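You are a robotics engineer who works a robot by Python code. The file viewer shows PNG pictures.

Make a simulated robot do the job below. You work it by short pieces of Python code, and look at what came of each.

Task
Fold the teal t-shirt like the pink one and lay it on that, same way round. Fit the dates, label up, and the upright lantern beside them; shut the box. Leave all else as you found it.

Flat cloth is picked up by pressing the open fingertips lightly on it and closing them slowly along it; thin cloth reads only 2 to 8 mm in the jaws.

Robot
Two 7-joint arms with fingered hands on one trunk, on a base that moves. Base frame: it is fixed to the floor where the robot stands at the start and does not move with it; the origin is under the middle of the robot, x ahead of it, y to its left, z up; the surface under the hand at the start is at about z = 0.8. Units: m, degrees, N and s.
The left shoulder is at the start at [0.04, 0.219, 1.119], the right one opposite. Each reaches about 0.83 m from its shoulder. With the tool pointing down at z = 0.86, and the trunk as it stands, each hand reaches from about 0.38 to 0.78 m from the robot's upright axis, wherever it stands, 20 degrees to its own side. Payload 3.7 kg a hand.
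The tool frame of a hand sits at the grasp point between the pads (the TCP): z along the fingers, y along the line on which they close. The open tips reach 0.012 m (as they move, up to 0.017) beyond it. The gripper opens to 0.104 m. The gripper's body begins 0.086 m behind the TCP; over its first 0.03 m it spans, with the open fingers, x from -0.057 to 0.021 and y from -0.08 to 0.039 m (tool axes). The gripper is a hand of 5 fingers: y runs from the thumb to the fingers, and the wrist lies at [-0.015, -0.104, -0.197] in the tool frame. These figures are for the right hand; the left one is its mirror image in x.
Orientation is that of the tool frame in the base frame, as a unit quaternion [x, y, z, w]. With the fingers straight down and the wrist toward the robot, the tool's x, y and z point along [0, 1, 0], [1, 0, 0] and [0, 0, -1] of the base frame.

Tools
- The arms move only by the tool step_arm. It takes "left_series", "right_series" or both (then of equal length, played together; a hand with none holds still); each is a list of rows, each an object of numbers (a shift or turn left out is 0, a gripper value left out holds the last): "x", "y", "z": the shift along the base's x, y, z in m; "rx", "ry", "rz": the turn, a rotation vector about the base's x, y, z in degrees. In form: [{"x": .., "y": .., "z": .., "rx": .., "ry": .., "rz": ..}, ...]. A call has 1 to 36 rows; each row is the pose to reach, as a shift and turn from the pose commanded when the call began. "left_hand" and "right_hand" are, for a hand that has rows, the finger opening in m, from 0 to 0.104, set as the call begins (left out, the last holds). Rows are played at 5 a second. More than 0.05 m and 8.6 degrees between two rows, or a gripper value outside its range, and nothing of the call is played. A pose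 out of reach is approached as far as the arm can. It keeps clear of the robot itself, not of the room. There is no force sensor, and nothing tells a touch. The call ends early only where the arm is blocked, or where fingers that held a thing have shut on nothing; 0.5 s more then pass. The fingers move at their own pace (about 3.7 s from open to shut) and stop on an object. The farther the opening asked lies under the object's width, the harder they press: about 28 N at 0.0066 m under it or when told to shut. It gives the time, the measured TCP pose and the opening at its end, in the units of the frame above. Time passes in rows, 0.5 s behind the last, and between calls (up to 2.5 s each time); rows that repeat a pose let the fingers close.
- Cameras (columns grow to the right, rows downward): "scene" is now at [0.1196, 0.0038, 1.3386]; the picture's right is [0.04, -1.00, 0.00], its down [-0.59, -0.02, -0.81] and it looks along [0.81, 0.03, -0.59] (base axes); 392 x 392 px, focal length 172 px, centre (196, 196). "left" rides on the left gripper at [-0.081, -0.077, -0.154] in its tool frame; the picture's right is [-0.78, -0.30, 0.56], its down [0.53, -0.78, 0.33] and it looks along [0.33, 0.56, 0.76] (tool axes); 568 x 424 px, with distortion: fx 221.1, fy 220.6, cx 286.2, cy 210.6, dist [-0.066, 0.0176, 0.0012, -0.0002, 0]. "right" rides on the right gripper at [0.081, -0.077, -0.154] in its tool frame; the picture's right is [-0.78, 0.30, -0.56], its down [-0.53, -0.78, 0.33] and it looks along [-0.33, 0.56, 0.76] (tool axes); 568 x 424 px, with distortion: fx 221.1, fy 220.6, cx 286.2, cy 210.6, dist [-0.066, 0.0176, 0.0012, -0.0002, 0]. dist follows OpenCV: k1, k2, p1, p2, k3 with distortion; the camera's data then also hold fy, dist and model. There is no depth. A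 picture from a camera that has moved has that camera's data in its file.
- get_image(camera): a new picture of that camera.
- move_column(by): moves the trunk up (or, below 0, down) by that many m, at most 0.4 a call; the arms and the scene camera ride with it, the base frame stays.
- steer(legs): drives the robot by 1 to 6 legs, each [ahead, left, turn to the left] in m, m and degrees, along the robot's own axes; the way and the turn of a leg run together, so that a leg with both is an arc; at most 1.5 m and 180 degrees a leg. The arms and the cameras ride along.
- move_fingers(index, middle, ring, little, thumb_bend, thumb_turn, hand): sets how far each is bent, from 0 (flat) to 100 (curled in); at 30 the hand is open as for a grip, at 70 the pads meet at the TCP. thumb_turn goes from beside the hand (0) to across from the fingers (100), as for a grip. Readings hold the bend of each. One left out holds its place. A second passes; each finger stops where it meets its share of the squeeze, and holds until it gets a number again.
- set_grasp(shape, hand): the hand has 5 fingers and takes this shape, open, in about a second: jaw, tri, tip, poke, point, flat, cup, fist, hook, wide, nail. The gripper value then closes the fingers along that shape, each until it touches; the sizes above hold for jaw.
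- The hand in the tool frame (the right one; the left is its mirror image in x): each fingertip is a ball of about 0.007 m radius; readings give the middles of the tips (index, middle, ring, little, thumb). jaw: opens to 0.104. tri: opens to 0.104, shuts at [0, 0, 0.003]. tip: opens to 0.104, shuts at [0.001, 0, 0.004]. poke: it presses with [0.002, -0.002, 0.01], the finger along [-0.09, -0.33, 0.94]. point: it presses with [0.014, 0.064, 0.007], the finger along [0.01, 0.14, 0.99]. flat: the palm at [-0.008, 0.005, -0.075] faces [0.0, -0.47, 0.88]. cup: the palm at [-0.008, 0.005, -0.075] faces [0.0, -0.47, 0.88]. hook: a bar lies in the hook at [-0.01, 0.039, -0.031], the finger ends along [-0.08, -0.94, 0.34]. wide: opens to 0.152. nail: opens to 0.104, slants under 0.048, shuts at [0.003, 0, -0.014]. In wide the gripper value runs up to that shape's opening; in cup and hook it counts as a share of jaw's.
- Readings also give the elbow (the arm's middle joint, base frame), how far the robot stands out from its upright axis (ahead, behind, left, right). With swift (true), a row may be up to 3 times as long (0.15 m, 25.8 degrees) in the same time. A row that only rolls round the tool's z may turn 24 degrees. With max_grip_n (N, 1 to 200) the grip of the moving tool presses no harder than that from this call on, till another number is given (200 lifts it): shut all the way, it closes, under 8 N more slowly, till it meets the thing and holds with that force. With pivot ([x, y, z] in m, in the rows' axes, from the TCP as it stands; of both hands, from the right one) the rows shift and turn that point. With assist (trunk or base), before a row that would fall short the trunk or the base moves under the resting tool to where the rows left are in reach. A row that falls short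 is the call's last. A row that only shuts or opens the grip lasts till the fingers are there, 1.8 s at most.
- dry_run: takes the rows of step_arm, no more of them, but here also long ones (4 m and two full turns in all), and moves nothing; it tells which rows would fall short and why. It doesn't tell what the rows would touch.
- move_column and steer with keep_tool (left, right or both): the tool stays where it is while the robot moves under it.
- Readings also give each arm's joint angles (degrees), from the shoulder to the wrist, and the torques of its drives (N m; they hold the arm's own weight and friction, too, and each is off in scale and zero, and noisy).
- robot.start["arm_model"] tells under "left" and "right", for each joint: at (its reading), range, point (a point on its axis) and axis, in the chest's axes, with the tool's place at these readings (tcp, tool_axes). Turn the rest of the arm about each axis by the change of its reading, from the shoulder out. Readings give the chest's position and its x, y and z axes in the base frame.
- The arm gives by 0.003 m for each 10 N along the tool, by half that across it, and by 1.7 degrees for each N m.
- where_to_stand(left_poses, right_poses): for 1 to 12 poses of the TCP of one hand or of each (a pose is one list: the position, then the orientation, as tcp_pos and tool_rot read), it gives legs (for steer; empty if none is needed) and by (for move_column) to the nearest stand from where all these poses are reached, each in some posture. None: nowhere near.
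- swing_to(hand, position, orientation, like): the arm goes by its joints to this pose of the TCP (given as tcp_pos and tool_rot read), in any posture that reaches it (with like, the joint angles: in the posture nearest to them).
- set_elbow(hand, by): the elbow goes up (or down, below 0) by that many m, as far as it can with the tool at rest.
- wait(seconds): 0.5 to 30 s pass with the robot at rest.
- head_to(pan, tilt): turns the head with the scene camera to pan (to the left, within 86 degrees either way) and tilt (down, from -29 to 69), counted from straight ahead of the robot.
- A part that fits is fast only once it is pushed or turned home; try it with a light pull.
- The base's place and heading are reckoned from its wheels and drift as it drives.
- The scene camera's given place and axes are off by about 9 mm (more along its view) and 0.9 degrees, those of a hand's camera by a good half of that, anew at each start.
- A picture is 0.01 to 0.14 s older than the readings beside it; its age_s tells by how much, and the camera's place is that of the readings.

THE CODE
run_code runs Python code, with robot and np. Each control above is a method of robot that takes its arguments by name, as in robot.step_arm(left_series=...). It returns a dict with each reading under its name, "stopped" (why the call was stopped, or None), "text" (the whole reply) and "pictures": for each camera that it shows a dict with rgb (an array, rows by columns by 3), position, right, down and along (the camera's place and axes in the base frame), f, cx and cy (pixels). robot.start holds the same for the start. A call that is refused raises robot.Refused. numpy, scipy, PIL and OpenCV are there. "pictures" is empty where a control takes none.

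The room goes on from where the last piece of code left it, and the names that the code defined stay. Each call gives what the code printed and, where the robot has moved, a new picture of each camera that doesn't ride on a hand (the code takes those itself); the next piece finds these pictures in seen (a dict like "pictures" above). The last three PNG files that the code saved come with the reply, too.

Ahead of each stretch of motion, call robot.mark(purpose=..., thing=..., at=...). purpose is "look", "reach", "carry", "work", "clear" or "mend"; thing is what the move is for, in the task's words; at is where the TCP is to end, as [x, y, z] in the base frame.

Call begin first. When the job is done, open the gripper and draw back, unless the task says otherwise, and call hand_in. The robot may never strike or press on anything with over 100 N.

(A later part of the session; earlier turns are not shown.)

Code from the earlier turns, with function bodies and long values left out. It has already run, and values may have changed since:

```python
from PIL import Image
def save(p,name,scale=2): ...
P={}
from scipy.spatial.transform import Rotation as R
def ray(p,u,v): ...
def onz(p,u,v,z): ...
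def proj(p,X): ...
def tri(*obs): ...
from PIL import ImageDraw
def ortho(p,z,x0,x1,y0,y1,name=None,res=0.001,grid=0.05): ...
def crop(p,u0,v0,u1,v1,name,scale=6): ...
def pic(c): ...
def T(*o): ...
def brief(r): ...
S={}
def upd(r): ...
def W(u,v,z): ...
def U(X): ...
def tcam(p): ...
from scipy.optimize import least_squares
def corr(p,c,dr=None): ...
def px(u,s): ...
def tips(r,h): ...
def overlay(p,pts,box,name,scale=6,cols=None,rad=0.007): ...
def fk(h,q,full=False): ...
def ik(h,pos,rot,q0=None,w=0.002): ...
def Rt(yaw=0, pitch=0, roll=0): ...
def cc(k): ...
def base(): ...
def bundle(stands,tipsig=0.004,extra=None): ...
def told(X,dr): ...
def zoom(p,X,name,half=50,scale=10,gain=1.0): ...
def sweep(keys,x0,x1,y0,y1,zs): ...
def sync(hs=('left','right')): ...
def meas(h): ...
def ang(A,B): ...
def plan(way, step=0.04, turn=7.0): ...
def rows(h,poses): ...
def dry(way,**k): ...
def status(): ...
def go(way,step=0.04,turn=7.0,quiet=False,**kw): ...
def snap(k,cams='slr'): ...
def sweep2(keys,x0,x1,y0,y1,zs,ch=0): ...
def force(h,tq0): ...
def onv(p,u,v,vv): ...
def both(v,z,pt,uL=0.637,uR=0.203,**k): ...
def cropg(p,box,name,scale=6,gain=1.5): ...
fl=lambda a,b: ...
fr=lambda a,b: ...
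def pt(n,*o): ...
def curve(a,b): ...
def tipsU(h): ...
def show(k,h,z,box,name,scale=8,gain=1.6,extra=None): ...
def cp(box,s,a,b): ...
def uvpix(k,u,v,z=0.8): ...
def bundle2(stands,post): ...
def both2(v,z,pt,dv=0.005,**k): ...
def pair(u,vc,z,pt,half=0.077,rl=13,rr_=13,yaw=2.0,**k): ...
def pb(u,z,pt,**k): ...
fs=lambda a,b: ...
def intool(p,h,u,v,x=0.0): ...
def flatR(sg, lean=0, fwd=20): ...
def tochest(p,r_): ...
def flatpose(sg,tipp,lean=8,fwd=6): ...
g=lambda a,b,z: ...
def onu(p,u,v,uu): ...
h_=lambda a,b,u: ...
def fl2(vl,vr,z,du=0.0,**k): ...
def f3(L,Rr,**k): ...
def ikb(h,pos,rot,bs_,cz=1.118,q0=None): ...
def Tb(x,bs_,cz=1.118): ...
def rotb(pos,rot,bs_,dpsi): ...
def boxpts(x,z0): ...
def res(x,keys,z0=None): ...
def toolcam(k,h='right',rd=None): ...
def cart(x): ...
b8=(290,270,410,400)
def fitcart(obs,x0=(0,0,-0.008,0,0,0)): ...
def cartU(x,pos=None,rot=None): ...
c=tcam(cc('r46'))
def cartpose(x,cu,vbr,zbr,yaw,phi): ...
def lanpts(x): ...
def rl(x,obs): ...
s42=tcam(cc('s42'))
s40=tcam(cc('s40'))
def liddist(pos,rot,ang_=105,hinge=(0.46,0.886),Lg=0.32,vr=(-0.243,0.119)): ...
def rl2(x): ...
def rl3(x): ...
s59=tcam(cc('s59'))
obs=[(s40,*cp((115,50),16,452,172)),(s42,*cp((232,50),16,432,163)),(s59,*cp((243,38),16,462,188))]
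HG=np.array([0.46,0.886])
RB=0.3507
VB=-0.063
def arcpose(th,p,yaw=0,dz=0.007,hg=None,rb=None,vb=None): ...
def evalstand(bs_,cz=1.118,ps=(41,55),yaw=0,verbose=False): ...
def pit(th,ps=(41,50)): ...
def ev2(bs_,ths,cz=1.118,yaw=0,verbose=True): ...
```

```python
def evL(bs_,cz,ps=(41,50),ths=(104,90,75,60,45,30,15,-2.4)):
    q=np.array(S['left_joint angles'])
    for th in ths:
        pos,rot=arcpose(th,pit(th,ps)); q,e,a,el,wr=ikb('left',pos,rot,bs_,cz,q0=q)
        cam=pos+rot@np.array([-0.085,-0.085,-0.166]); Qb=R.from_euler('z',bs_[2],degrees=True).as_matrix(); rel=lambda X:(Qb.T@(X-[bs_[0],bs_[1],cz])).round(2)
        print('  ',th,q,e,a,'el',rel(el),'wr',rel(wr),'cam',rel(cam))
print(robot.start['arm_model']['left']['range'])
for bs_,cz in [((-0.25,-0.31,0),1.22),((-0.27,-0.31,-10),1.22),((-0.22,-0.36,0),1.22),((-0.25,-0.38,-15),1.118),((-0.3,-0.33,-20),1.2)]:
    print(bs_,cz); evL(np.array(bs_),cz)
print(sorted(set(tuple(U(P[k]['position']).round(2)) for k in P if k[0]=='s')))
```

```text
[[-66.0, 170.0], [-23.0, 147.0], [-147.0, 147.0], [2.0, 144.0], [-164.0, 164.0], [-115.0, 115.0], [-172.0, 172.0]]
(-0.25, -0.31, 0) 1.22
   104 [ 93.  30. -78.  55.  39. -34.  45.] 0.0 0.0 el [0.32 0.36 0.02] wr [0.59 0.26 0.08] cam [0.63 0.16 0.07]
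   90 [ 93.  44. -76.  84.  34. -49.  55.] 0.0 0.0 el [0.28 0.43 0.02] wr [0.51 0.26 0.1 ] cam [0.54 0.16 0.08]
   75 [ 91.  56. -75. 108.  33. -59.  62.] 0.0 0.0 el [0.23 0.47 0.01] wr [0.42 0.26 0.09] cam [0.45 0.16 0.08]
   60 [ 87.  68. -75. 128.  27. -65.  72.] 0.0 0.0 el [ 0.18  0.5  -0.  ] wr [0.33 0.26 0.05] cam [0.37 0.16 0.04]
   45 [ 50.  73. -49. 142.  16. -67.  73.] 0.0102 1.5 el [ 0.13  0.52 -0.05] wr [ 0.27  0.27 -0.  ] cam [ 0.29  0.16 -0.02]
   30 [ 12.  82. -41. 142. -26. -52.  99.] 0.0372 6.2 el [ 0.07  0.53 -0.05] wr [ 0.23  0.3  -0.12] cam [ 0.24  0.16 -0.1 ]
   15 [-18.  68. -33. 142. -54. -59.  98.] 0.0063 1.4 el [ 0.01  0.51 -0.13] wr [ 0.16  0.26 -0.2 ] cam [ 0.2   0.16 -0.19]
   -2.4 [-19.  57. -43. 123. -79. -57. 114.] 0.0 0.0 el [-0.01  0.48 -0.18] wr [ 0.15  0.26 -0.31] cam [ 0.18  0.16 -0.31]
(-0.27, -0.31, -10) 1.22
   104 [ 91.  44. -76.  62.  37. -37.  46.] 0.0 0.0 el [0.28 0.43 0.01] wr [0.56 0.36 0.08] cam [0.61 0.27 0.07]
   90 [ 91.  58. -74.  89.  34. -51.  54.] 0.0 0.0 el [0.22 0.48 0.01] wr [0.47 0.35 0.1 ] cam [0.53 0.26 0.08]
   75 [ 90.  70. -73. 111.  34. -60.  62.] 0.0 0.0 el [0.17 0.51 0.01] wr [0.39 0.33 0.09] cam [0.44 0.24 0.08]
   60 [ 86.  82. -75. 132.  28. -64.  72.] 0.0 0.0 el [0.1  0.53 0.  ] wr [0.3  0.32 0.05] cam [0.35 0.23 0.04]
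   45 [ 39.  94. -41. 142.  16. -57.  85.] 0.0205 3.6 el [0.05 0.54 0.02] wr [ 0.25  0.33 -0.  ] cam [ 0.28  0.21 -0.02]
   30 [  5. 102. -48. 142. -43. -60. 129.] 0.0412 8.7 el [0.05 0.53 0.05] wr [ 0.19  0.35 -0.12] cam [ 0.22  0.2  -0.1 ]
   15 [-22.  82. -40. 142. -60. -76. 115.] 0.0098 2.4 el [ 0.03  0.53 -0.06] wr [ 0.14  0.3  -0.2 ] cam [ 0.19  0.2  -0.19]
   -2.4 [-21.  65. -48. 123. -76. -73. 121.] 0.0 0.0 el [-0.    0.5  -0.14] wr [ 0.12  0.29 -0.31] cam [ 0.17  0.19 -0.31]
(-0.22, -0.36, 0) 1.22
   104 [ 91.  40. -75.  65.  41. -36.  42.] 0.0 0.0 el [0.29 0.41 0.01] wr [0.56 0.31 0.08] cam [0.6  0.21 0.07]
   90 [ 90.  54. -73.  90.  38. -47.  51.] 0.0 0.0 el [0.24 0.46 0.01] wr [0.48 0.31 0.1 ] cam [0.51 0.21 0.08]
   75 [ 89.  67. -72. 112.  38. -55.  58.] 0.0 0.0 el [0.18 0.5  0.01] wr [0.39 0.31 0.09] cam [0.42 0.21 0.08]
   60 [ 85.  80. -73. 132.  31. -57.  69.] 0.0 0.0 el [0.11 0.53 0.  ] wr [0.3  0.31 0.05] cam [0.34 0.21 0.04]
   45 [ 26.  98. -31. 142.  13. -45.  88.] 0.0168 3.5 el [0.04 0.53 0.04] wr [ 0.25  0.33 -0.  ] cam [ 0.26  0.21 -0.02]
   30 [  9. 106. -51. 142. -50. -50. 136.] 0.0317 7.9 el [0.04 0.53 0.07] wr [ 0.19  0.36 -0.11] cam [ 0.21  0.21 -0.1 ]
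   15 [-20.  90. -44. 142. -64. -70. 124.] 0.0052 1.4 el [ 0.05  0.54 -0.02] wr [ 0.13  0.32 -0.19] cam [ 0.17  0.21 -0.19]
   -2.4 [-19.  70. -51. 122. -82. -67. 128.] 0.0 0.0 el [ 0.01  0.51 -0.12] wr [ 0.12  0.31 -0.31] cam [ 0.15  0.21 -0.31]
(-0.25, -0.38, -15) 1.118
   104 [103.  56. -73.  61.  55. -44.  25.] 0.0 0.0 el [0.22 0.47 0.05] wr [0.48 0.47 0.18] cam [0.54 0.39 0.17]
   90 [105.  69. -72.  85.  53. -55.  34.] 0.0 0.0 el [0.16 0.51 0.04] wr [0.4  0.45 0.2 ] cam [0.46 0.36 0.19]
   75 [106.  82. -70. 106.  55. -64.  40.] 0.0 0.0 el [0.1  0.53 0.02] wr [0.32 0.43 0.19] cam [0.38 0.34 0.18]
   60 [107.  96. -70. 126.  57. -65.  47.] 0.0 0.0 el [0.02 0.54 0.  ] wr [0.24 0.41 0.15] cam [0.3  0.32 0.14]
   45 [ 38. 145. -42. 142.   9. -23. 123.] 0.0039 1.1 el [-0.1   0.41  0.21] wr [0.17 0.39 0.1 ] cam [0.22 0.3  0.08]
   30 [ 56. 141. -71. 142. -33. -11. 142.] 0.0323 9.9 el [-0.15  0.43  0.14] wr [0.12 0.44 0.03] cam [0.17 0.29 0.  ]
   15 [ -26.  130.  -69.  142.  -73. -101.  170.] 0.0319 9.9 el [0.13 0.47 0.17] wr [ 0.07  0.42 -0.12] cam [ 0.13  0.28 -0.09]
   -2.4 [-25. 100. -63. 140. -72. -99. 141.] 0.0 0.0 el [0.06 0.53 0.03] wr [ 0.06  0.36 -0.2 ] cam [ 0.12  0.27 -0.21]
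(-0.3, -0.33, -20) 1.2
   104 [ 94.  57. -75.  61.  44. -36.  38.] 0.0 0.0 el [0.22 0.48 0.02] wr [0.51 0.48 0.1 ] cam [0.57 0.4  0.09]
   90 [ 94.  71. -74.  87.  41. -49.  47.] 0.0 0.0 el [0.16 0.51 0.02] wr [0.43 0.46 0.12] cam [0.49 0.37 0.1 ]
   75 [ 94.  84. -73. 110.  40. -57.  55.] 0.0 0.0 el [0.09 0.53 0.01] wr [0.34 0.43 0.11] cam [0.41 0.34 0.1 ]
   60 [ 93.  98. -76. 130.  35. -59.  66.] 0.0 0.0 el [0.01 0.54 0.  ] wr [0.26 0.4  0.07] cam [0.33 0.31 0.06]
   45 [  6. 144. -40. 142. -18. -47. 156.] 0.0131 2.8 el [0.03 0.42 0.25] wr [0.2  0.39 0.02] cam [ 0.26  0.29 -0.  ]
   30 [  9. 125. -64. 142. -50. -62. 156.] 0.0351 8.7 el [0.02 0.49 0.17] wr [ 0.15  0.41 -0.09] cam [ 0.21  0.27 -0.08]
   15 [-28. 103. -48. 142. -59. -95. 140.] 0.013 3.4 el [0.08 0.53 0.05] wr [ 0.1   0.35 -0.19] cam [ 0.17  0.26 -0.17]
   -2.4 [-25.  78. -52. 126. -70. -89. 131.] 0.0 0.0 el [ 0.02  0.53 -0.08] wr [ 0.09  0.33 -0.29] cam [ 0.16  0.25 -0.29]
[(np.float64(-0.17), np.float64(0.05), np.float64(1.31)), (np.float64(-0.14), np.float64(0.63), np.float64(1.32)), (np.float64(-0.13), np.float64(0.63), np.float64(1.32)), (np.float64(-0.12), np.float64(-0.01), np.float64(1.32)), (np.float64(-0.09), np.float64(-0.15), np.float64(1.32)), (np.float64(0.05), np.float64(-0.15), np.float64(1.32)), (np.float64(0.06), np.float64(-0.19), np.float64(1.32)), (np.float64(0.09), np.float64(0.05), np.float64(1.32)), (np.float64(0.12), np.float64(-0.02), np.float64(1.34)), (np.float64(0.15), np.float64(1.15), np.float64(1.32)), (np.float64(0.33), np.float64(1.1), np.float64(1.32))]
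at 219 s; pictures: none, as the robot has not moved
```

```python
pts_=np.array([[u,v,0] for u in(-0.9,-0.75) for v in(-0.4,-0.2,0,0.2)])
for k in P:
    if k[1:].isdigit():
        uv=proj(tcam(cc(k)),pts_); n=((uv[:,0]>0)&(uv[:,0]<P[k]['rgb'].shape[1])&(uv[:,1]>0)&(uv[:,1]<P[k]['rgb'].shape[0])).sum()
        if n: print(k,n,uv.round(0).tolist())
```

```text
s3 8 [[278.0, 169.0], [284.0, 181.0], [292.0, 194.0], [301.0, 209.0], [265.0, 170.0], [271.0, 181.0], [278.0, 194.0], [285.0, 210.0]]
l3 8 [[464.0, 38.0], [489.0, 47.0], [519.0, 58.0], [555.0, 70.0], [444.0, 55.0], [466.0, 65.0], [493.0, 77.0], [524.0, 91.0]]
r3 8 [[322.0, 193.0], [318.0, 210.0], [314.0, 229.0], [309.0, 250.0], [310.0, 185.0], [305.0, 202.0], [300.0, 221.0], [294.0, 242.0]]
s4 8 [[300.0, 173.0], [308.0, 185.0], [317.0, 199.0], [327.0, 216.0], [287.0, 173.0], [294.0, 186.0], [302.0, 200.0], [311.0, 216.0]]
l4 5 [[511.0, 13.0], [543.0, 21.0], [584.0, 28.0], [639.0, 36.0], [485.0, 33.0], [513.0, 42.0], [546.0, 53.0], [589.0, 66.0]]
r4 8 [[338.0, 212.0], [334.0, 230.0], [330.0, 249.0], [326.0, 270.0], [326.0, 204.0], [322.0, 222.0], [317.0, 241.0], [312.0, 263.0]]
s5 8 [[300.0, 173.0], [308.0, 185.0], [317.0, 199.0], [327.0, 216.0], [287.0, 173.0], [294.0, 186.0], [302.0, 200.0], [311.0, 216.0]]
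r5 8 [[374.0, 221.0], [372.0, 242.0], [370.0, 266.0], [367.0, 293.0], [362.0, 211.0], [359.0, 232.0], [356.0, 257.0], [352.0, 284.0]]
r6 8 [[377.0, 220.0], [375.0, 241.0], [373.0, 265.0], [370.0, 293.0], [365.0, 210.0], [362.0, 231.0], [359.0, 256.0], [355.0, 284.0]]
s7 8 [[300.0, 173.0], [308.0, 186.0], [317.0, 200.0], [327.0, 216.0], [287.0, 174.0], [294.0, 186.0], [302.0, 200.0], [311.0, 216.0]]
r7 8 [[377.0, 220.0], [375.0, 241.0], [373.0, 266.0], [371.0, 294.0], [365.0, 210.0], [362.0, 232.0], [359.0, 256.0], [356.0, 285.0]]
s8 8 [[300.0, 173.0], [308.0, 185.0], [317.0, 199.0], [327.0, 216.0], [287.0, 173.0], [294.0, 186.0], [302.0, 200.0], [311.0, 216.0]]
l8 1 [[614.0, -34.0], [703.0, -53.0], [-10000.0, -10000.0], [-10000.0, -10000.0], [565.0, 2.0], [625.0, -1.0], [726.0, -14.0], [-10000.0, -10000.0]]
r8 8 [[349.0, 242.0], [348.0, 263.0], [347.0, 286.0], [345.0, 313.0], [337.0, 234.0], [335.0, 254.0], [333.0, 278.0], [330.0, 306.0]]
s9 8 [[300.0, 173.0], [308.0, 185.0], [317.0, 199.0], [327.0, 216.0], [287.0, 173.0], [294.0, 186.0], [302.0, 200.0], [311.0, 216.0]]
r9 8 [[311.0, 280.0], [311.0, 301.0], [311.0, 324.0], [310.0, 352.0], [299.0, 274.0], [297.0, 294.0], [296.0, 318.0], [294.0, 346.0]]
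s10 8 [[300.0, 173.0], [308.0, 185.0], [317.0, 199.0], [327.0, 216.0], [287.0, 173.0], [294.0, 185.0], [302.0, 200.0], [311.0, 216.0]]
r10 8 [[325.0, 304.0], [328.0, 329.0], [332.0, 360.0], [336.0, 398.0], [311.0, 296.0], [313.0, 322.0], [315.0, 353.0], [317.0, 392.0]]
s11 8 [[300.0, 173.0], [308.0, 185.0], [317.0, 199.0], [327.0, 216.0], [287.0, 173.0], [294.0, 186.0], [302.0, 200.0], [311.0, 216.0]]
r11 8 [[329.0, 291.0], [333.0, 314.0], [339.0, 342.0], [345.0, 377.0], [315.0, 284.0], [318.0, 307.0], [322.0, 335.0], [326.0, 371.0]]
s12 8 [[300.0, 173.0], [308.0, 185.0], [317.0, 199.0], [327.0, 216.0], [287.0, 173.0], [294.0, 186.0], [302.0, 200.0], [311.0, 216.0]]
r12 8 [[339.0, 272.0], [342.0, 294.0], [345.0, 320.0], [350.0, 352.0], [325.0, 264.0], [327.0, 286.0], [330.0, 312.0], [332.0, 345.0]]
s13 8 [[300.0, 173.0], [308.0, 185.0], [317.0, 199.0], [327.0, 216.0], [287.0, 173.0], [294.0, 185.0], [302.0, 200.0], [311.0, 216.0]]
r13 8 [[357.0, 236.0], [356.0, 257.0], [355.0, 281.0], [354.0, 308.0], [345.0, 227.0], [343.0, 248.0], [341.0, 272.0], [338.0, 300.0]]
s14 8 [[300.0, 173.0], [308.0, 185.0], [317.0, 199.0], [327.0, 216.0], [287.0, 173.0], [294.0, 185.0], [302.0, 200.0], [311.0, 216.0]]
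r14 8 [[374.0, 222.0], [372.0, 243.0], [370.0, 267.0], [367.0, 294.0], [362.0, 212.0], [359.0, 233.0], [356.0, 257.0], [352.0, 285.0]]
r15 8 [[377.0, 221.0], [375.0, 243.0], [373.0, 267.0], [371.0, 295.0], [365.0, 211.0], [362.0, 233.0], [359.0, 257.0], [356.0, 286.0]]
r16 8 [[377.0, 221.0], [375.0, 242.0], [373.0, 267.0], [370.0, 294.0], [364.0, 211.0], [362.0, 233.0], [359.0, 257.0], [355.0, 285.0]]
s16 8 [[300.0, 173.0], [308.0, 185.0], [317.0, 199.0], [327.0, 216.0], [287.0, 173.0], [294.0, 186.0], [302.0, 200.0], [311.0, 216.0]]
r17 8 [[365.0, 234.0], [365.0, 255.0], [365.0, 279.0], [364.0, 308.0], [353.0, 225.0], [352.0, 246.0], [350.0, 270.0], [349.0, 299.0]]
r18 8 [[357.0, 245.0], [358.0, 266.0], [359.0, 291.0], [360.0, 320.0], [344.0, 237.0], [344.0, 258.0], [344.0, 283.0], [344.0, 312.0]]
s19 8 [[300.0, 173.0], [308.0, 185.0], [317.0, 199.0], [327.0, 216.0], [287.0, 173.0], [294.0, 185.0], [302.0, 200.0], [311.0, 216.0]]
r19 8 [[354.0, 245.0], [354.0, 267.0], [354.0, 291.0], [354.0, 320.0], [341.0, 237.0], [340.0, 258.0], [339.0, 283.0], [338.0, 312.0]]
s20 8 [[300.0, 173.0], [308.0, 185.0], [317.0, 199.0], [327.0, 216.0], [287.0, 173.0], [294.0, 185.0], [302.0, 199.0], [311.0, 216.0]]
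r20 8 [[335.0, 275.0], [336.0, 298.0], [336.0, 324.0], [336.0, 356.0], [322.0, 267.0], [321.0, 290.0], [321.0, 317.0], [319.0, 350.0]]
s21 8 [[300.0, 173.0], [308.0, 185.0], [317.0, 199.0], [327.0, 216.0], [287.0, 173.0], [294.0, 186.0], [302.0, 200.0], [311.0, 216.0]]
l21 1 [[604.0, -20.0], [697.0, -47.0], [-10000.0, -10000.0], [-10000.0, -10000.0], [558.0, 13.0], [622.0, 3.0], [739.0, -22.0], [-10000.0, -10000.0]]
r21 8 [[349.0, 251.0], [351.0, 271.0], [353.0, 296.0], [355.0, 325.0], [337.0, 242.0], [337.0, 263.0], [338.0, 287.0], [339.0, 317.0]]
s22 8 [[300.0, 173.0], [308.0, 185.0], [317.0, 199.0], [327.0, 216.0], [287.0, 173.0], [294.0, 186.0], [302.0, 200.0], [311.0, 216.0]]
l22 1 [[543.0, -29.0], [590.0, -28.0], [657.0, -31.0], [-10000.0, -10000.0], [509.0, -1.0], [546.0, 5.0], [594.0, 11.0], [666.0, 15.0]]
r22 8 [[353.0, 217.0], [350.0, 236.0], [346.0, 257.0], [342.0, 281.0], [341.0, 208.0], [337.0, 227.0], [333.0, 249.0], [328.0, 273.0]]
l35 8 [[191.0, 309.0], [169.0, 292.0], [145.0, 273.0], [120.0, 254.0], [204.0, 299.0], [182.0, 281.0], [158.0, 262.0], [133.0, 241.0]]
r35 8 [[482.0, 239.0], [455.0, 261.0], [430.0, 280.0], [407.0, 299.0], [469.0, 226.0], [442.0, 248.0], [417.0, 269.0], [393.0, 288.0]]
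l36 8 [[187.0, 319.0], [164.0, 301.0], [139.0, 282.0], [112.0, 262.0], [201.0, 309.0], [178.0, 290.0], [152.0, 270.0], [125.0, 249.0]]
r36 8 [[493.0, 246.0], [464.0, 268.0], [438.0, 289.0], [413.0, 308.0], [479.0, 232.0], [451.0, 256.0], [424.0, 277.0], [399.0, 297.0]]
l38 8 [[190.0, 312.0], [167.0, 295.0], [143.0, 276.0], [117.0, 256.0], [204.0, 302.0], [181.0, 284.0], [156.0, 264.0], [130.0, 243.0]]
r38 8 [[486.0, 241.0], [458.0, 263.0], [433.0, 283.0], [409.0, 302.0], [473.0, 227.0], [445.0, 250.0], [419.0, 271.0], [395.0, 291.0]]
l39 8 [[197.0, 302.0], [175.0, 285.0], [152.0, 267.0], [127.0, 247.0], [210.0, 292.0], [188.0, 274.0], [165.0, 255.0], [140.0, 234.0]]
r39 8 [[472.0, 229.0], [446.0, 251.0], [421.0, 271.0], [398.0, 289.0], [459.0, 215.0], [433.0, 238.0], [408.0, 259.0], [384.0, 279.0]]
r46 1 [[-10000.0, -10000.0], [-10000.0, -10000.0], [-112.0, 50.0], [-35.0, 30.0], [-261.0, 165.0], [-114.0, 122.0], [-35.0, 90.0], [19.0, 63.0]]
r47 1 [[-10000.0, -10000.0], [-10000.0, -10000.0], [-124.0, 15.0], [-38.0, -2.0], [-10000.0, -10000.0], [-124.0, 94.0], [-37.0, 64.0], [21.0, 39.0]]
r48 1 [[-10000.0, -10000.0], [-10000.0, -10000.0], [-147.0, -0.0], [-50.0, -14.0], [-10000.0, -10000.0], [-145.0, 85.0], [-48.0, 56.0], [15.0, 31.0]]
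r49 1 [[-10000.0, -10000.0], [-10000.0, -10000.0], [-147.0, -1.0], [-50.0, -15.0], [-10000.0, -10000.0], [-146.0, 84.0], [-48.0, 56.0], [15.0, 31.0]]
at 219 s; pictures: none, as the robot has not moved
```

```python
for k,nm in (('s3','a.png'),('r3','b.png')):
    save(P[k],nm,2); I=Image.open(nm); D=ImageDraw.Draw(I)
    for a,b_ in proj(tcam(cc(k)),pts_)*2: D.ellipse([a-4,b_-4,a+4,b_+4],outline='red',width=2)
    I.save(nm)
```

```text
at 219 s; pictures: a.png, b.png
```

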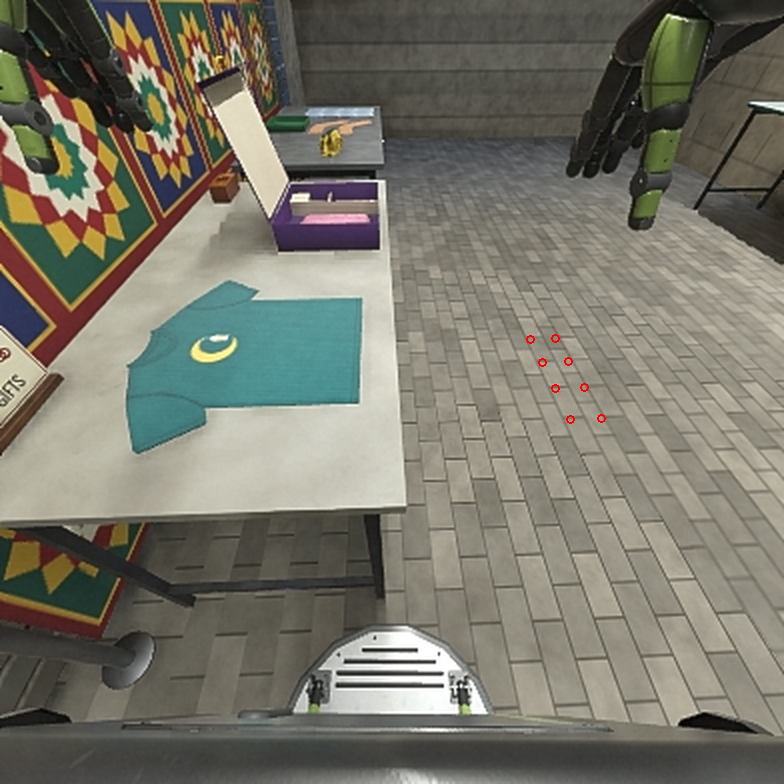

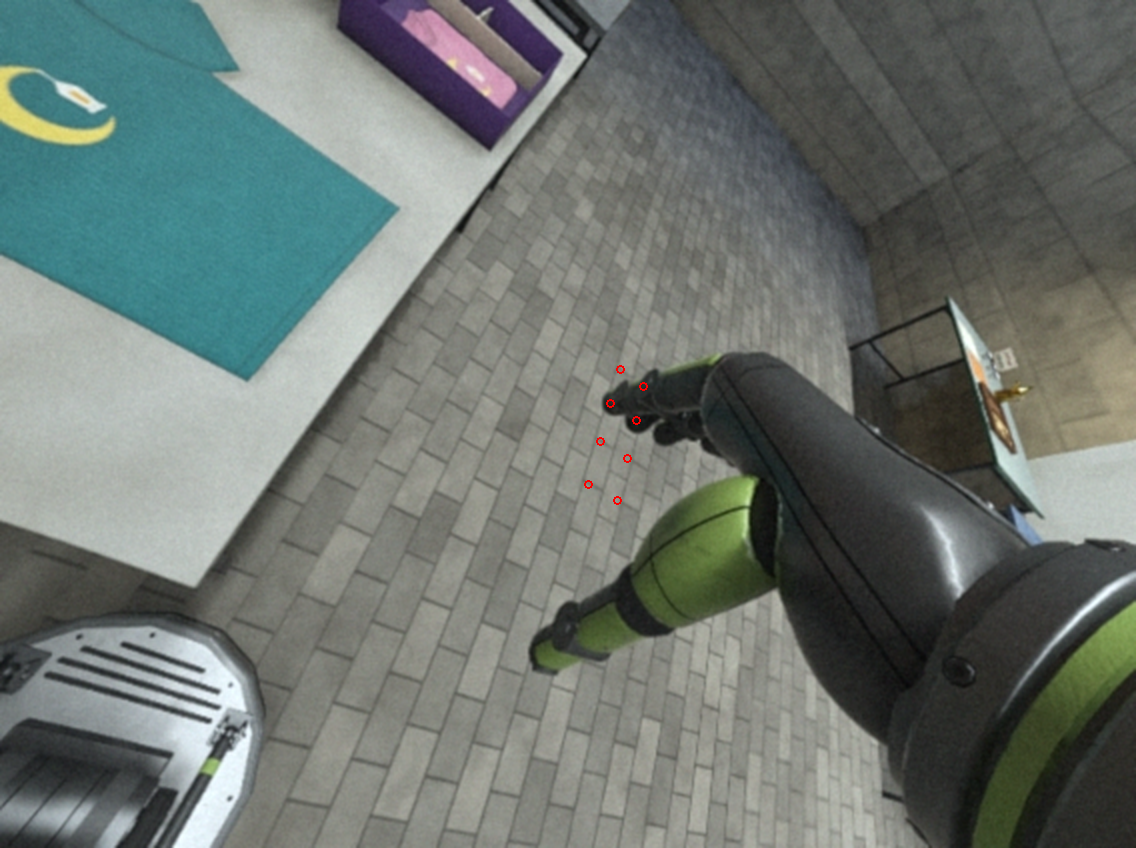

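```python
pg,rg_=arcpose(104.2,41); print(pg)
wh=[{'right':((0.36,-0.14,1.10),Rt(22,22,0))},{'right':((0.42,-0.085,1.235),Rt(6,36,0))},{'right':(pg-0.055*rg_[:,2]+[-0.005,0,-0.003],rg_),'step':0.03}]
print([liddist(p,r2,106.6,Lg=0.325)[0] for p,r2 in plan(wh)['right']])
rr=dry(wh+[{'right':(pg,rg_)}]+[{'right':arcpose(t,pit(t))} for t in (98,92,86,80,74,68)])
if 'every row is in reach' in rr['text']:
    robot.mark(purpose='reach',thing='box lid handle',at=list(W(*pg)))
    go(wh,right_hand=0.024)
    snap('60','sr'); save(P['r60'],'a.png',2); save(P['s60'],'b.png',3); print(S['right_fingertips'])
```

```text
[ 0.55062171 -0.063       1.22070152]
[np.float64(0.088), np.float64(0.094), np.float64(0.101), np.float64(0.106), np.float64(0.103), np.float64(0.1), np.float64(0.097), np.float64(0.099), np.float64(0.087), np.float64(0.079), np.float64(0.076), np.float64(0.068)]
20 rows: every row is in reach
right fingertips at the last pose, as now bent (base frame): [[0.369, 0.007, 1.225], [0.372, -0.011, 1.225], [0.304, -0.038, 1.245], [0.302, -0.051, 1.249], [0.312, -0.011, 1.179]]
left pos [0.0325 0.2298 1.0789] err [-0.5  1.8 -1.1] ang 0.1 w 0.1016 elbow [-0.298  0.328  1.148] q [103.2, 74.8, -67.1, 128.8, 85.3, -93.0, 51.5] tq [8.75, -2.35, 5.5, -1.72, -0.45, 0.61, -0.01]
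right pos [ 0.5099 -0.0608  1.2583] err [ 0.3  2.2 -0.9] ang 0.4 w 0.0243 elbow [ 0.222 -0.354  1.274] q [122.0, 22.2, -99.8, 73.3, 41.6, -80.4, 76.2] tq [16.97, -0.2, 4.93, -1.97, -1.22, 0.09, 0.09]
t 221.4 chest z 1.1164 stopped None
wall 2.1
[[0.0086, 0.0194, 0.0039], [-0.0093, 0.019, 0.0041], [-0.0253, -0.0069, -0.0548], [-0.0368, -0.0086, -0.0623], [0.0005, -0.0203, 0.0027]]
at 221 s; pictures: scene, a.png, b.png
```

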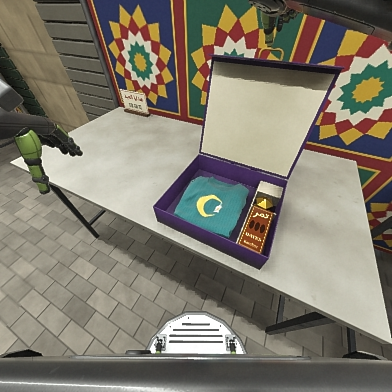

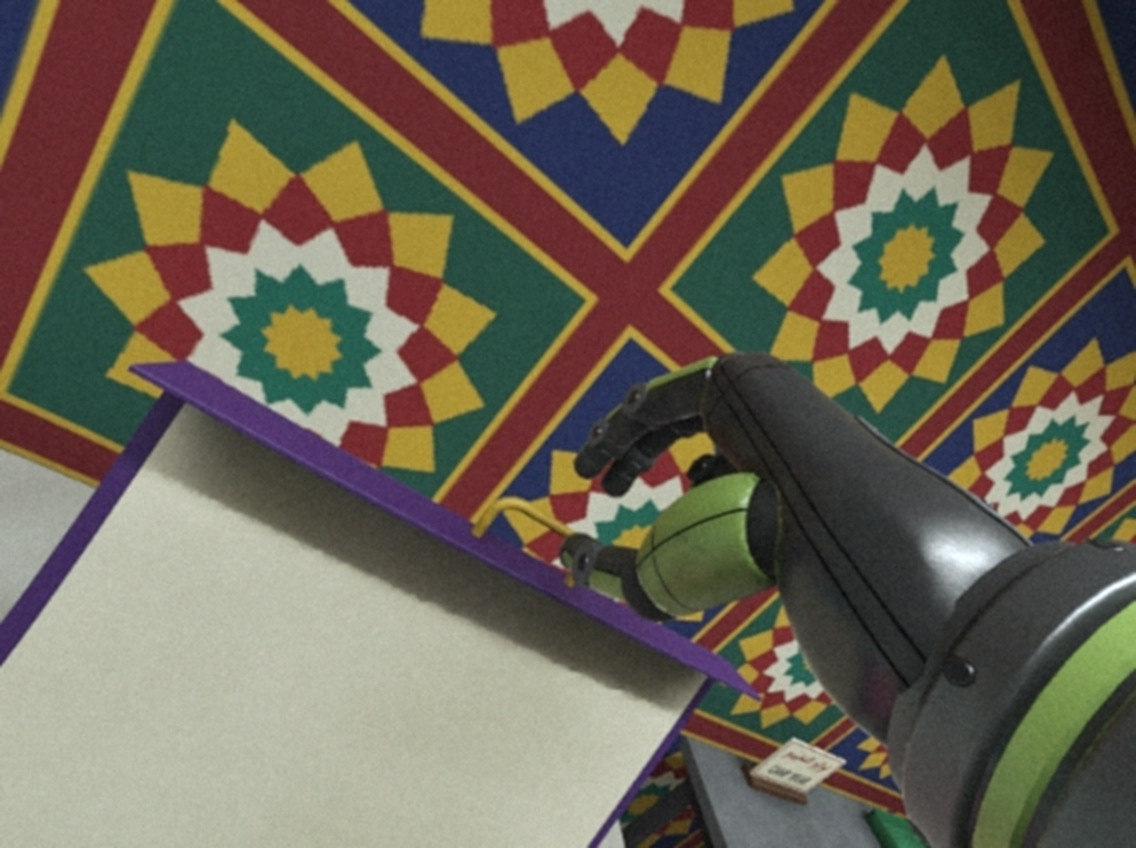

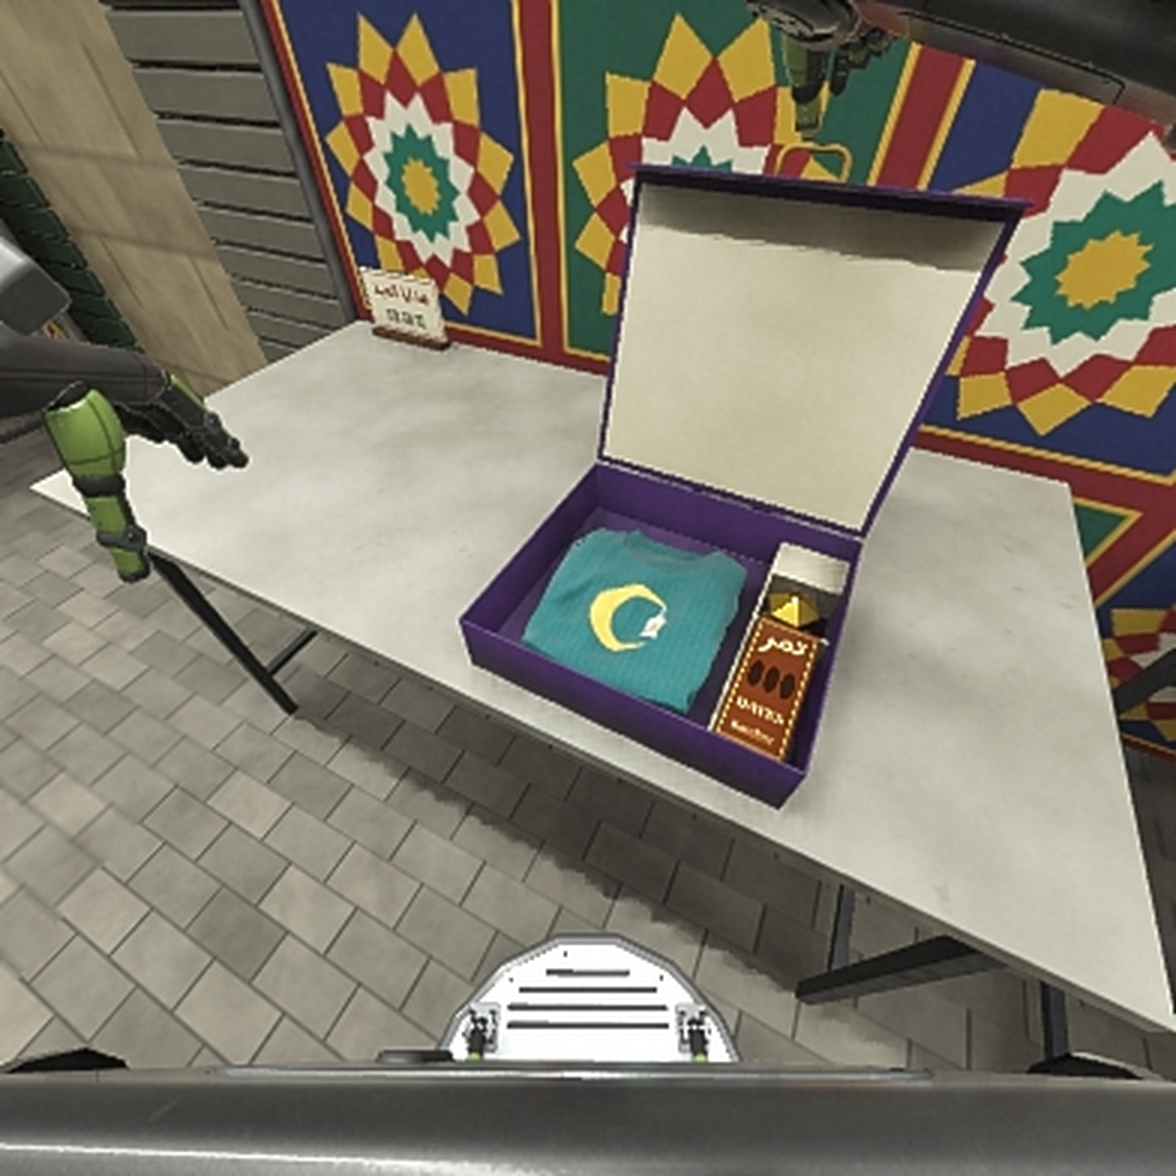

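```python
b13=(220,215,330,310); cropg(P['r60'],b13,'a.png',10,1.5)
b14=(55,170,125,230); b15=(330,315,395,365)
cropg(P['r60'],b14,'t.png',10,1.5); I1=Image.open('t.png').copy(); cropg(P['r60'],b15,'t.png',10,1.5); I2=Image.open('t.png').copy()
I=Image.new('RGB',(1350,600)); I.paste(I1,(0,0)); I.paste(I2,(700,0)); I.save('b.png')
b16=(145,25,350,275); cropg(P['s60'],b16,'c.png',5,1.2)
```

```text
at 221 s; pictures: t.png, b.png, c.png
```

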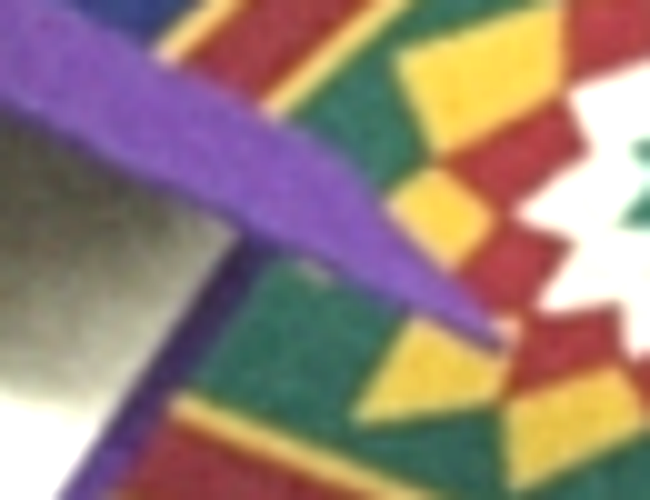

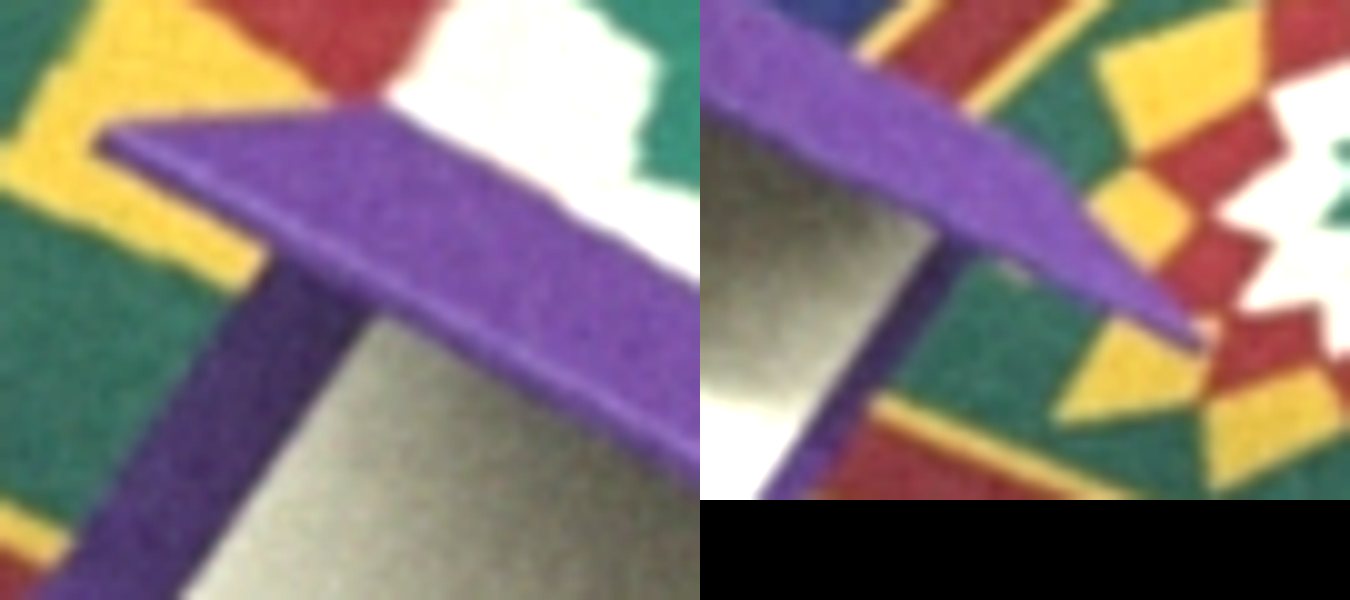

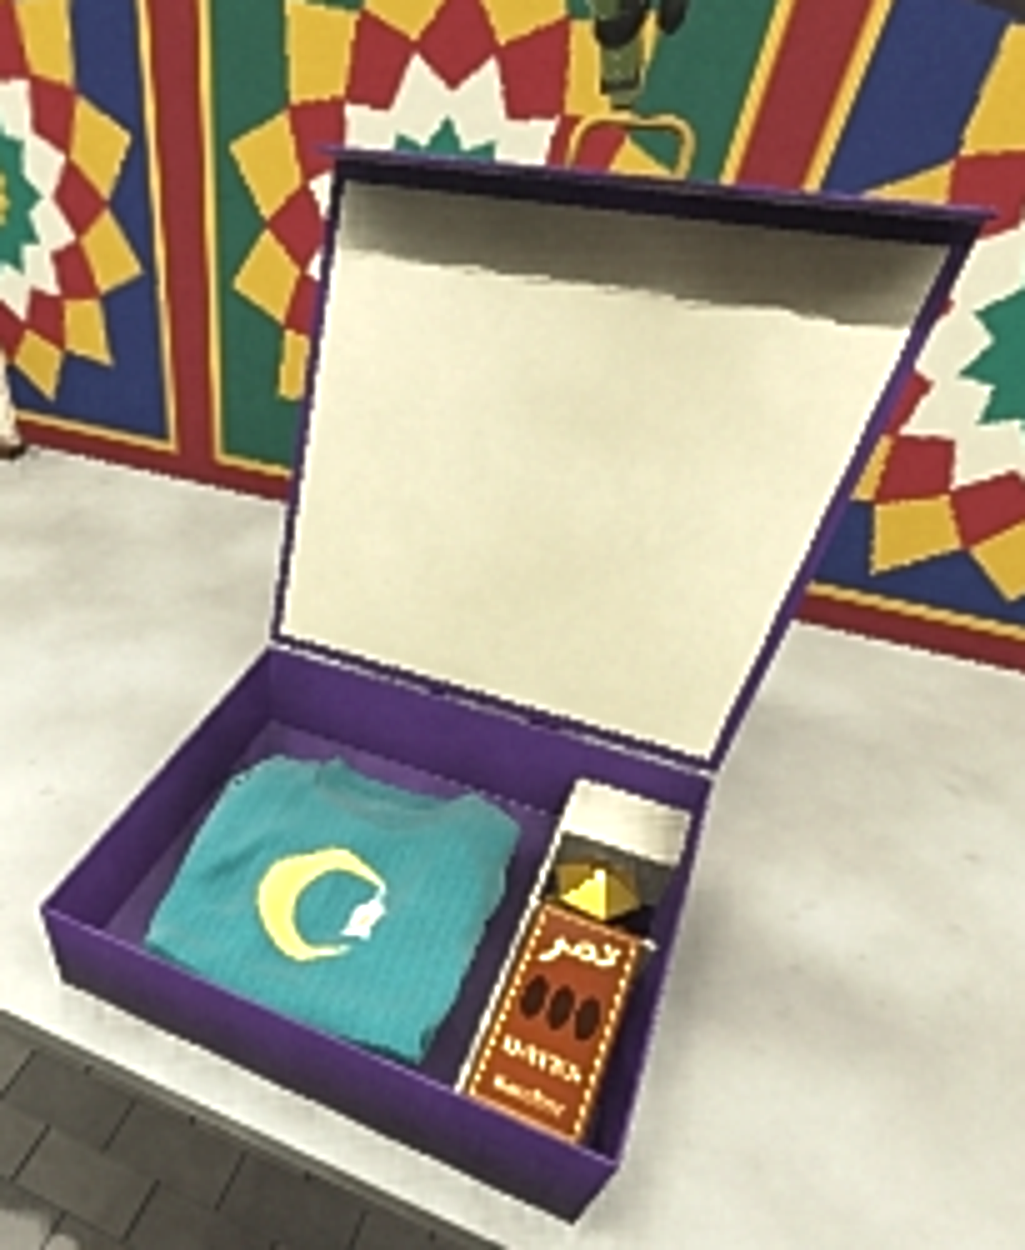

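```python
cropg(P['r60'],b13,'a.png',10,1.5)
s60=tcam(cc('s60')); c60=tcam(cc('r60')); print(c60['position'])
Bc={n:onz(s60,*cp(b16,5,*a),0.886) for n,a in {'FL':(41,910),'FR':(618,1163),'BR':(712,778),'BL':(270,647)}.items()}
print({n:X.round(4) for n,X in Bc.items()})
for a,b_ in(('FL','BL'),('FR','BR')): d=Bc[b_]-Bc[a]; print(np.degrees(np.arctan2(d[1],d[0])).round(2),np.linalg.norm(d).round(4))
for a,b_ in(('FR','FL'),('BR','BL')): d=Bc[b_]-Bc[a]; print((np.degrees(np.arctan2(d[1],d[0]))-90).round(2),np.linalg.norm(d).round(4))
print('flapL',tri((s60,*cp(b16,5,315,148)),(c60,*cp(b14,10,95,138))),'flapR',tri((s60,*cp(b16,5,1000,214)),(c60,*cp(b15,10,512,350))))
for z in(1.2,1.206,1.212):
    A_=onz(c60,*cp(b14,10,100,128),z);B_=onz(c60,*cp(b15,10,512,346),z); print(z,A_.round(4),B_.round(4),np.linalg.norm(A_-B_).round(4))
```

```text
[0.34614173 0.03197801 1.32304073]
{'FL': array([0.1465, 0.1175, 0.886 ]), 'FR': array([ 0.1444, -0.2367,  0.886 ]), 'BR': array([ 0.4608, -0.2406,  0.886 ]), 'BL': array([0.4637, 0.1139, 0.886 ])}
-0.66 0.3172
-0.71 0.3163
-0.34 0.3542
-0.48 0.3545
flapL (array([0.5121, 0.1136, 1.2081]), [0.0024, 0.0024]) flapR (array([ 0.5132, -0.2436,  1.2067]), [0.0005, 0.0005])
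1.2 [0.5247 0.1227 1.2   ] [ 0.5228 -0.2588  1.2   ] 0.3815
1.206 [0.516  0.1182 1.206 ] [ 0.5142 -0.2446  1.206 ] 0.3629
1.212 [0.5073 0.1138 1.212 ] [ 0.5056 -0.2305  1.212 ] 0.3443
at 221 s; pictures: a.png
```

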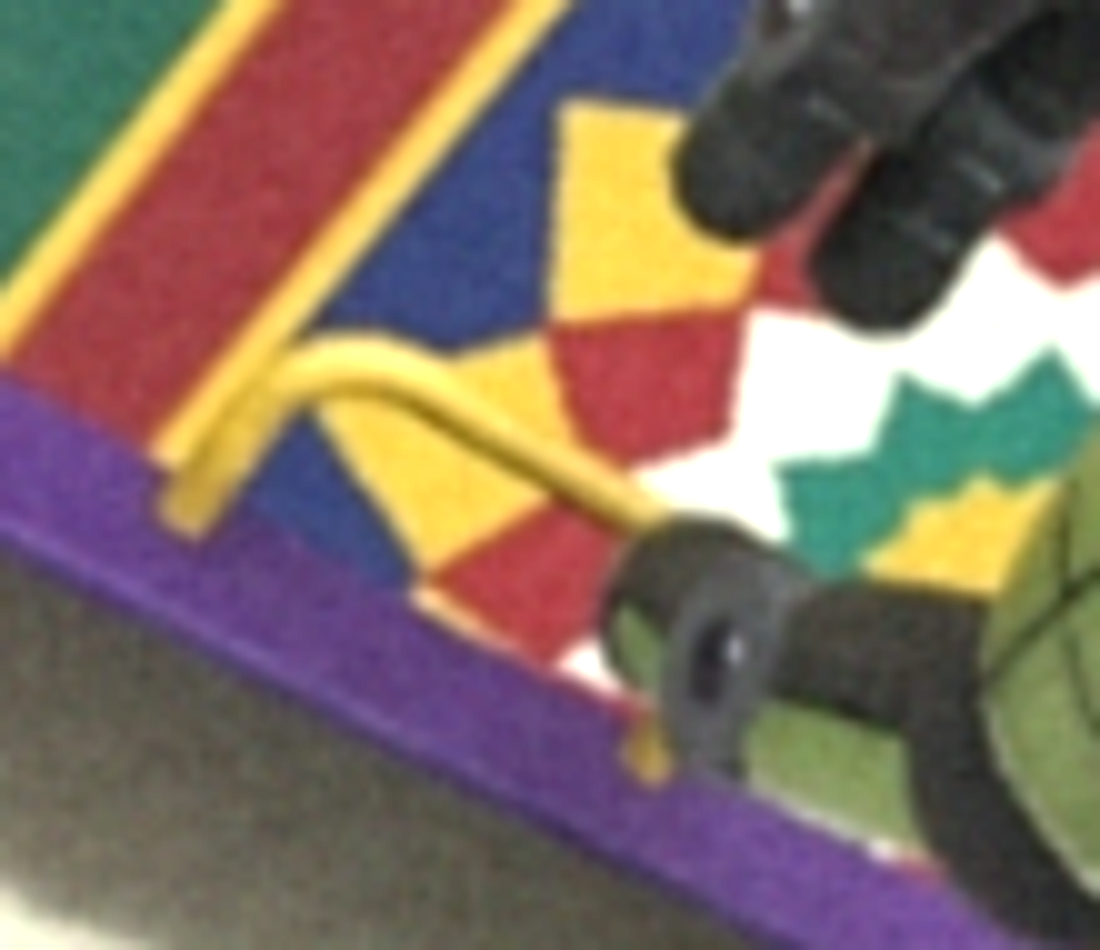

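```python
def lidm(x):
    eu,ev,ez,yw,th,F,nf,hw,hd=x; a=np.radians(th); Rr=R.from_euler('z',yw,degrees=True).as_matrix()
    e=np.array([-np.cos(a),0,np.sin(a)]); nn=np.array([np.sin(a),0,np.cos(a)]); v_=np.array([0,1,0]); E=np.array([eu,ev,ez])
    f=lambda r_,n_,vv:E+Rr@(e*r_+nn*n_+v_*vv)
    return f
def rlid(x):
    f=lidm(x); F,nf,hw,hd=x[5:]; out=[]
    for X,a in [(f(0,0,0.181),cp(b14,10,100,128)),(f(0,0,-0.181),cp(b15,10,512,346)),(f(0,F,0.181),cp(b14,10,385,100)),(f(0,F,-0.181),cp(b15,10,340,160)),(f(0,nf,hw),cp(b13,10,187,517)),(f(0,nf,-hw),cp(b13,10,645,765))]:
        out+=list(proj(c60,X)[0]-a)
    def ld(cam,A,B,p):
        a,b_=proj(cam,np.array([A,B])); d=(b_-a)/np.linalg.norm(b_-a); w_=np.array(p)-a; return w_[0]*d[1]-w_[1]*d[0]
    for p in [(450,402),(620,505)]: out.append(ld(c60,f(hd,nf,0.02),f(hd,nf,-0.02),cp(b13,10,*p)))
    out.append(ld(c60,f(0,nf,hw),f(hd,nf,hw),cp(b13,10,265,410)))
    out.append((x[4]-106.6)*0.5)
    return np.array(out)
f=least_squares(rlid,[0.515,-0.063,1.2065,-0.5,106.6,0.05,0.025,0.037,0.028]); print(f.x.round(4),f.fun.round(1))
LF=lidm(f.x); bar=LF(f.x[8],f.x[6],0); print('bar',bar.round(4),'foot',LF(0,f.x[6],0).round(4),'back corner',LF(0,f.x[5],0).round(4))
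print('scene px of bar',(proj(s60,bar)[0]+.5-b16[:2])*5)
print('radius',np.hypot(bar[0]-0.462,bar[2]-0.886),np.degrees(np.arctan2(bar[2]-0.886,0.462-bar[0])))
```

```text
[ 5.141000e-01 -6.360000e-02  1.207400e+00 -1.435000e-01  1.045372e+02
  3.690000e-02  2.270000e-02  2.960000e-02  2.430000e-02] [ 0.4 -0.3  1.  -0.3 -0.2  0.6  0.6 -0.8 -0.5  0.6 -0.8  0.2  0.2 -0.2
 -0.4 -1. ]
bar [ 0.5422 -0.0636  1.2252] foot [ 0.5361 -0.0636  1.2017] back corner [ 0.5499 -0.0637  1.1981]
scene px of bar [634.55265832 125.52142819]
radius 0.3485430722633128 103.30024753691421
at 221 s; pictures: none, as the robot has not moved
```

```python
rg_=Rt(-0.4,37,0); pg=bar+0.006*rg_[:,2]
pa=pg+0.003*rg_[:,1]+[0,-0.001,0.0005]
go([{'right':(pa-0.02*rg_[:,2],rg_),'step':0.018},{'right':(pa,rg_),'step':0.007}],right_hand=0.019)
snap('61','sr'); cropg(P['r61'],b13,'a.png',10,1.5); cropg(P['s61'],(235,15,305,80),'b.png',12,1.2)
Tt=tipsU('right'); print(Tt.round(4), rg_.T@(bar-U(S['right_tcp_pos'])), S['right_fingertips'])
c61=tcam(cc('r61')); print([((proj(c61,LF(*a))[0]+.5-b13[:2])*10).round(0) for a in[(0,f.x[6],f.x[7]),(f.x[8],f.x[6],0.018),(f.x[8],f.x[6],0)]])
```

```text
left pos [0.0323 0.2295 1.0791] err [-0.7  1.5 -0.9] ang 0.1 w 0.1016 elbow [-0.298  0.328  1.147] q [103.3, 74.8, -67.1, 128.7, 85.3, -93.1, 51.4] tq [8.45, -2.26, 5.71, -2.21, -0.51, 0.67, -0.05]
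right pos [ 0.5492 -0.0631  1.2228] err [1.  1.6 0.1] ang 0.2 w 0.0181 elbow [ 0.229 -0.34   1.256] q [118.0, 20.7, -100.8, 64.1, 43.9, -74.5, 73.5] tq [17.03, -0.29, 4.7, -1.4, -0.95, 0.17, 0.08]
t 222.9 chest z 1.1159 stopped None
wall 1.5
[[ 0.564  -0.0542  1.2286]
 [ 0.5643 -0.0723  1.2297]
 [ 0.5105 -0.0879  1.2625]
 [ 0.5057 -0.0985  1.2665]
 [ 0.5374 -0.0623  1.2108]] [-0.00058658 -0.00417182 -0.00614182] [[0.009, 0.0152, 0.0042], [-0.0091, 0.0163, 0.0036], [-0.0253, -0.0069, -0.0548], [-0.0359, -0.0083, -0.0608], [0.0007, -0.0167, 0.0025]]
[array([367., 495.]), array([650., 324.]), array([814., 425.])]
at 223 s; pictures: scene, a.png, b.png
```

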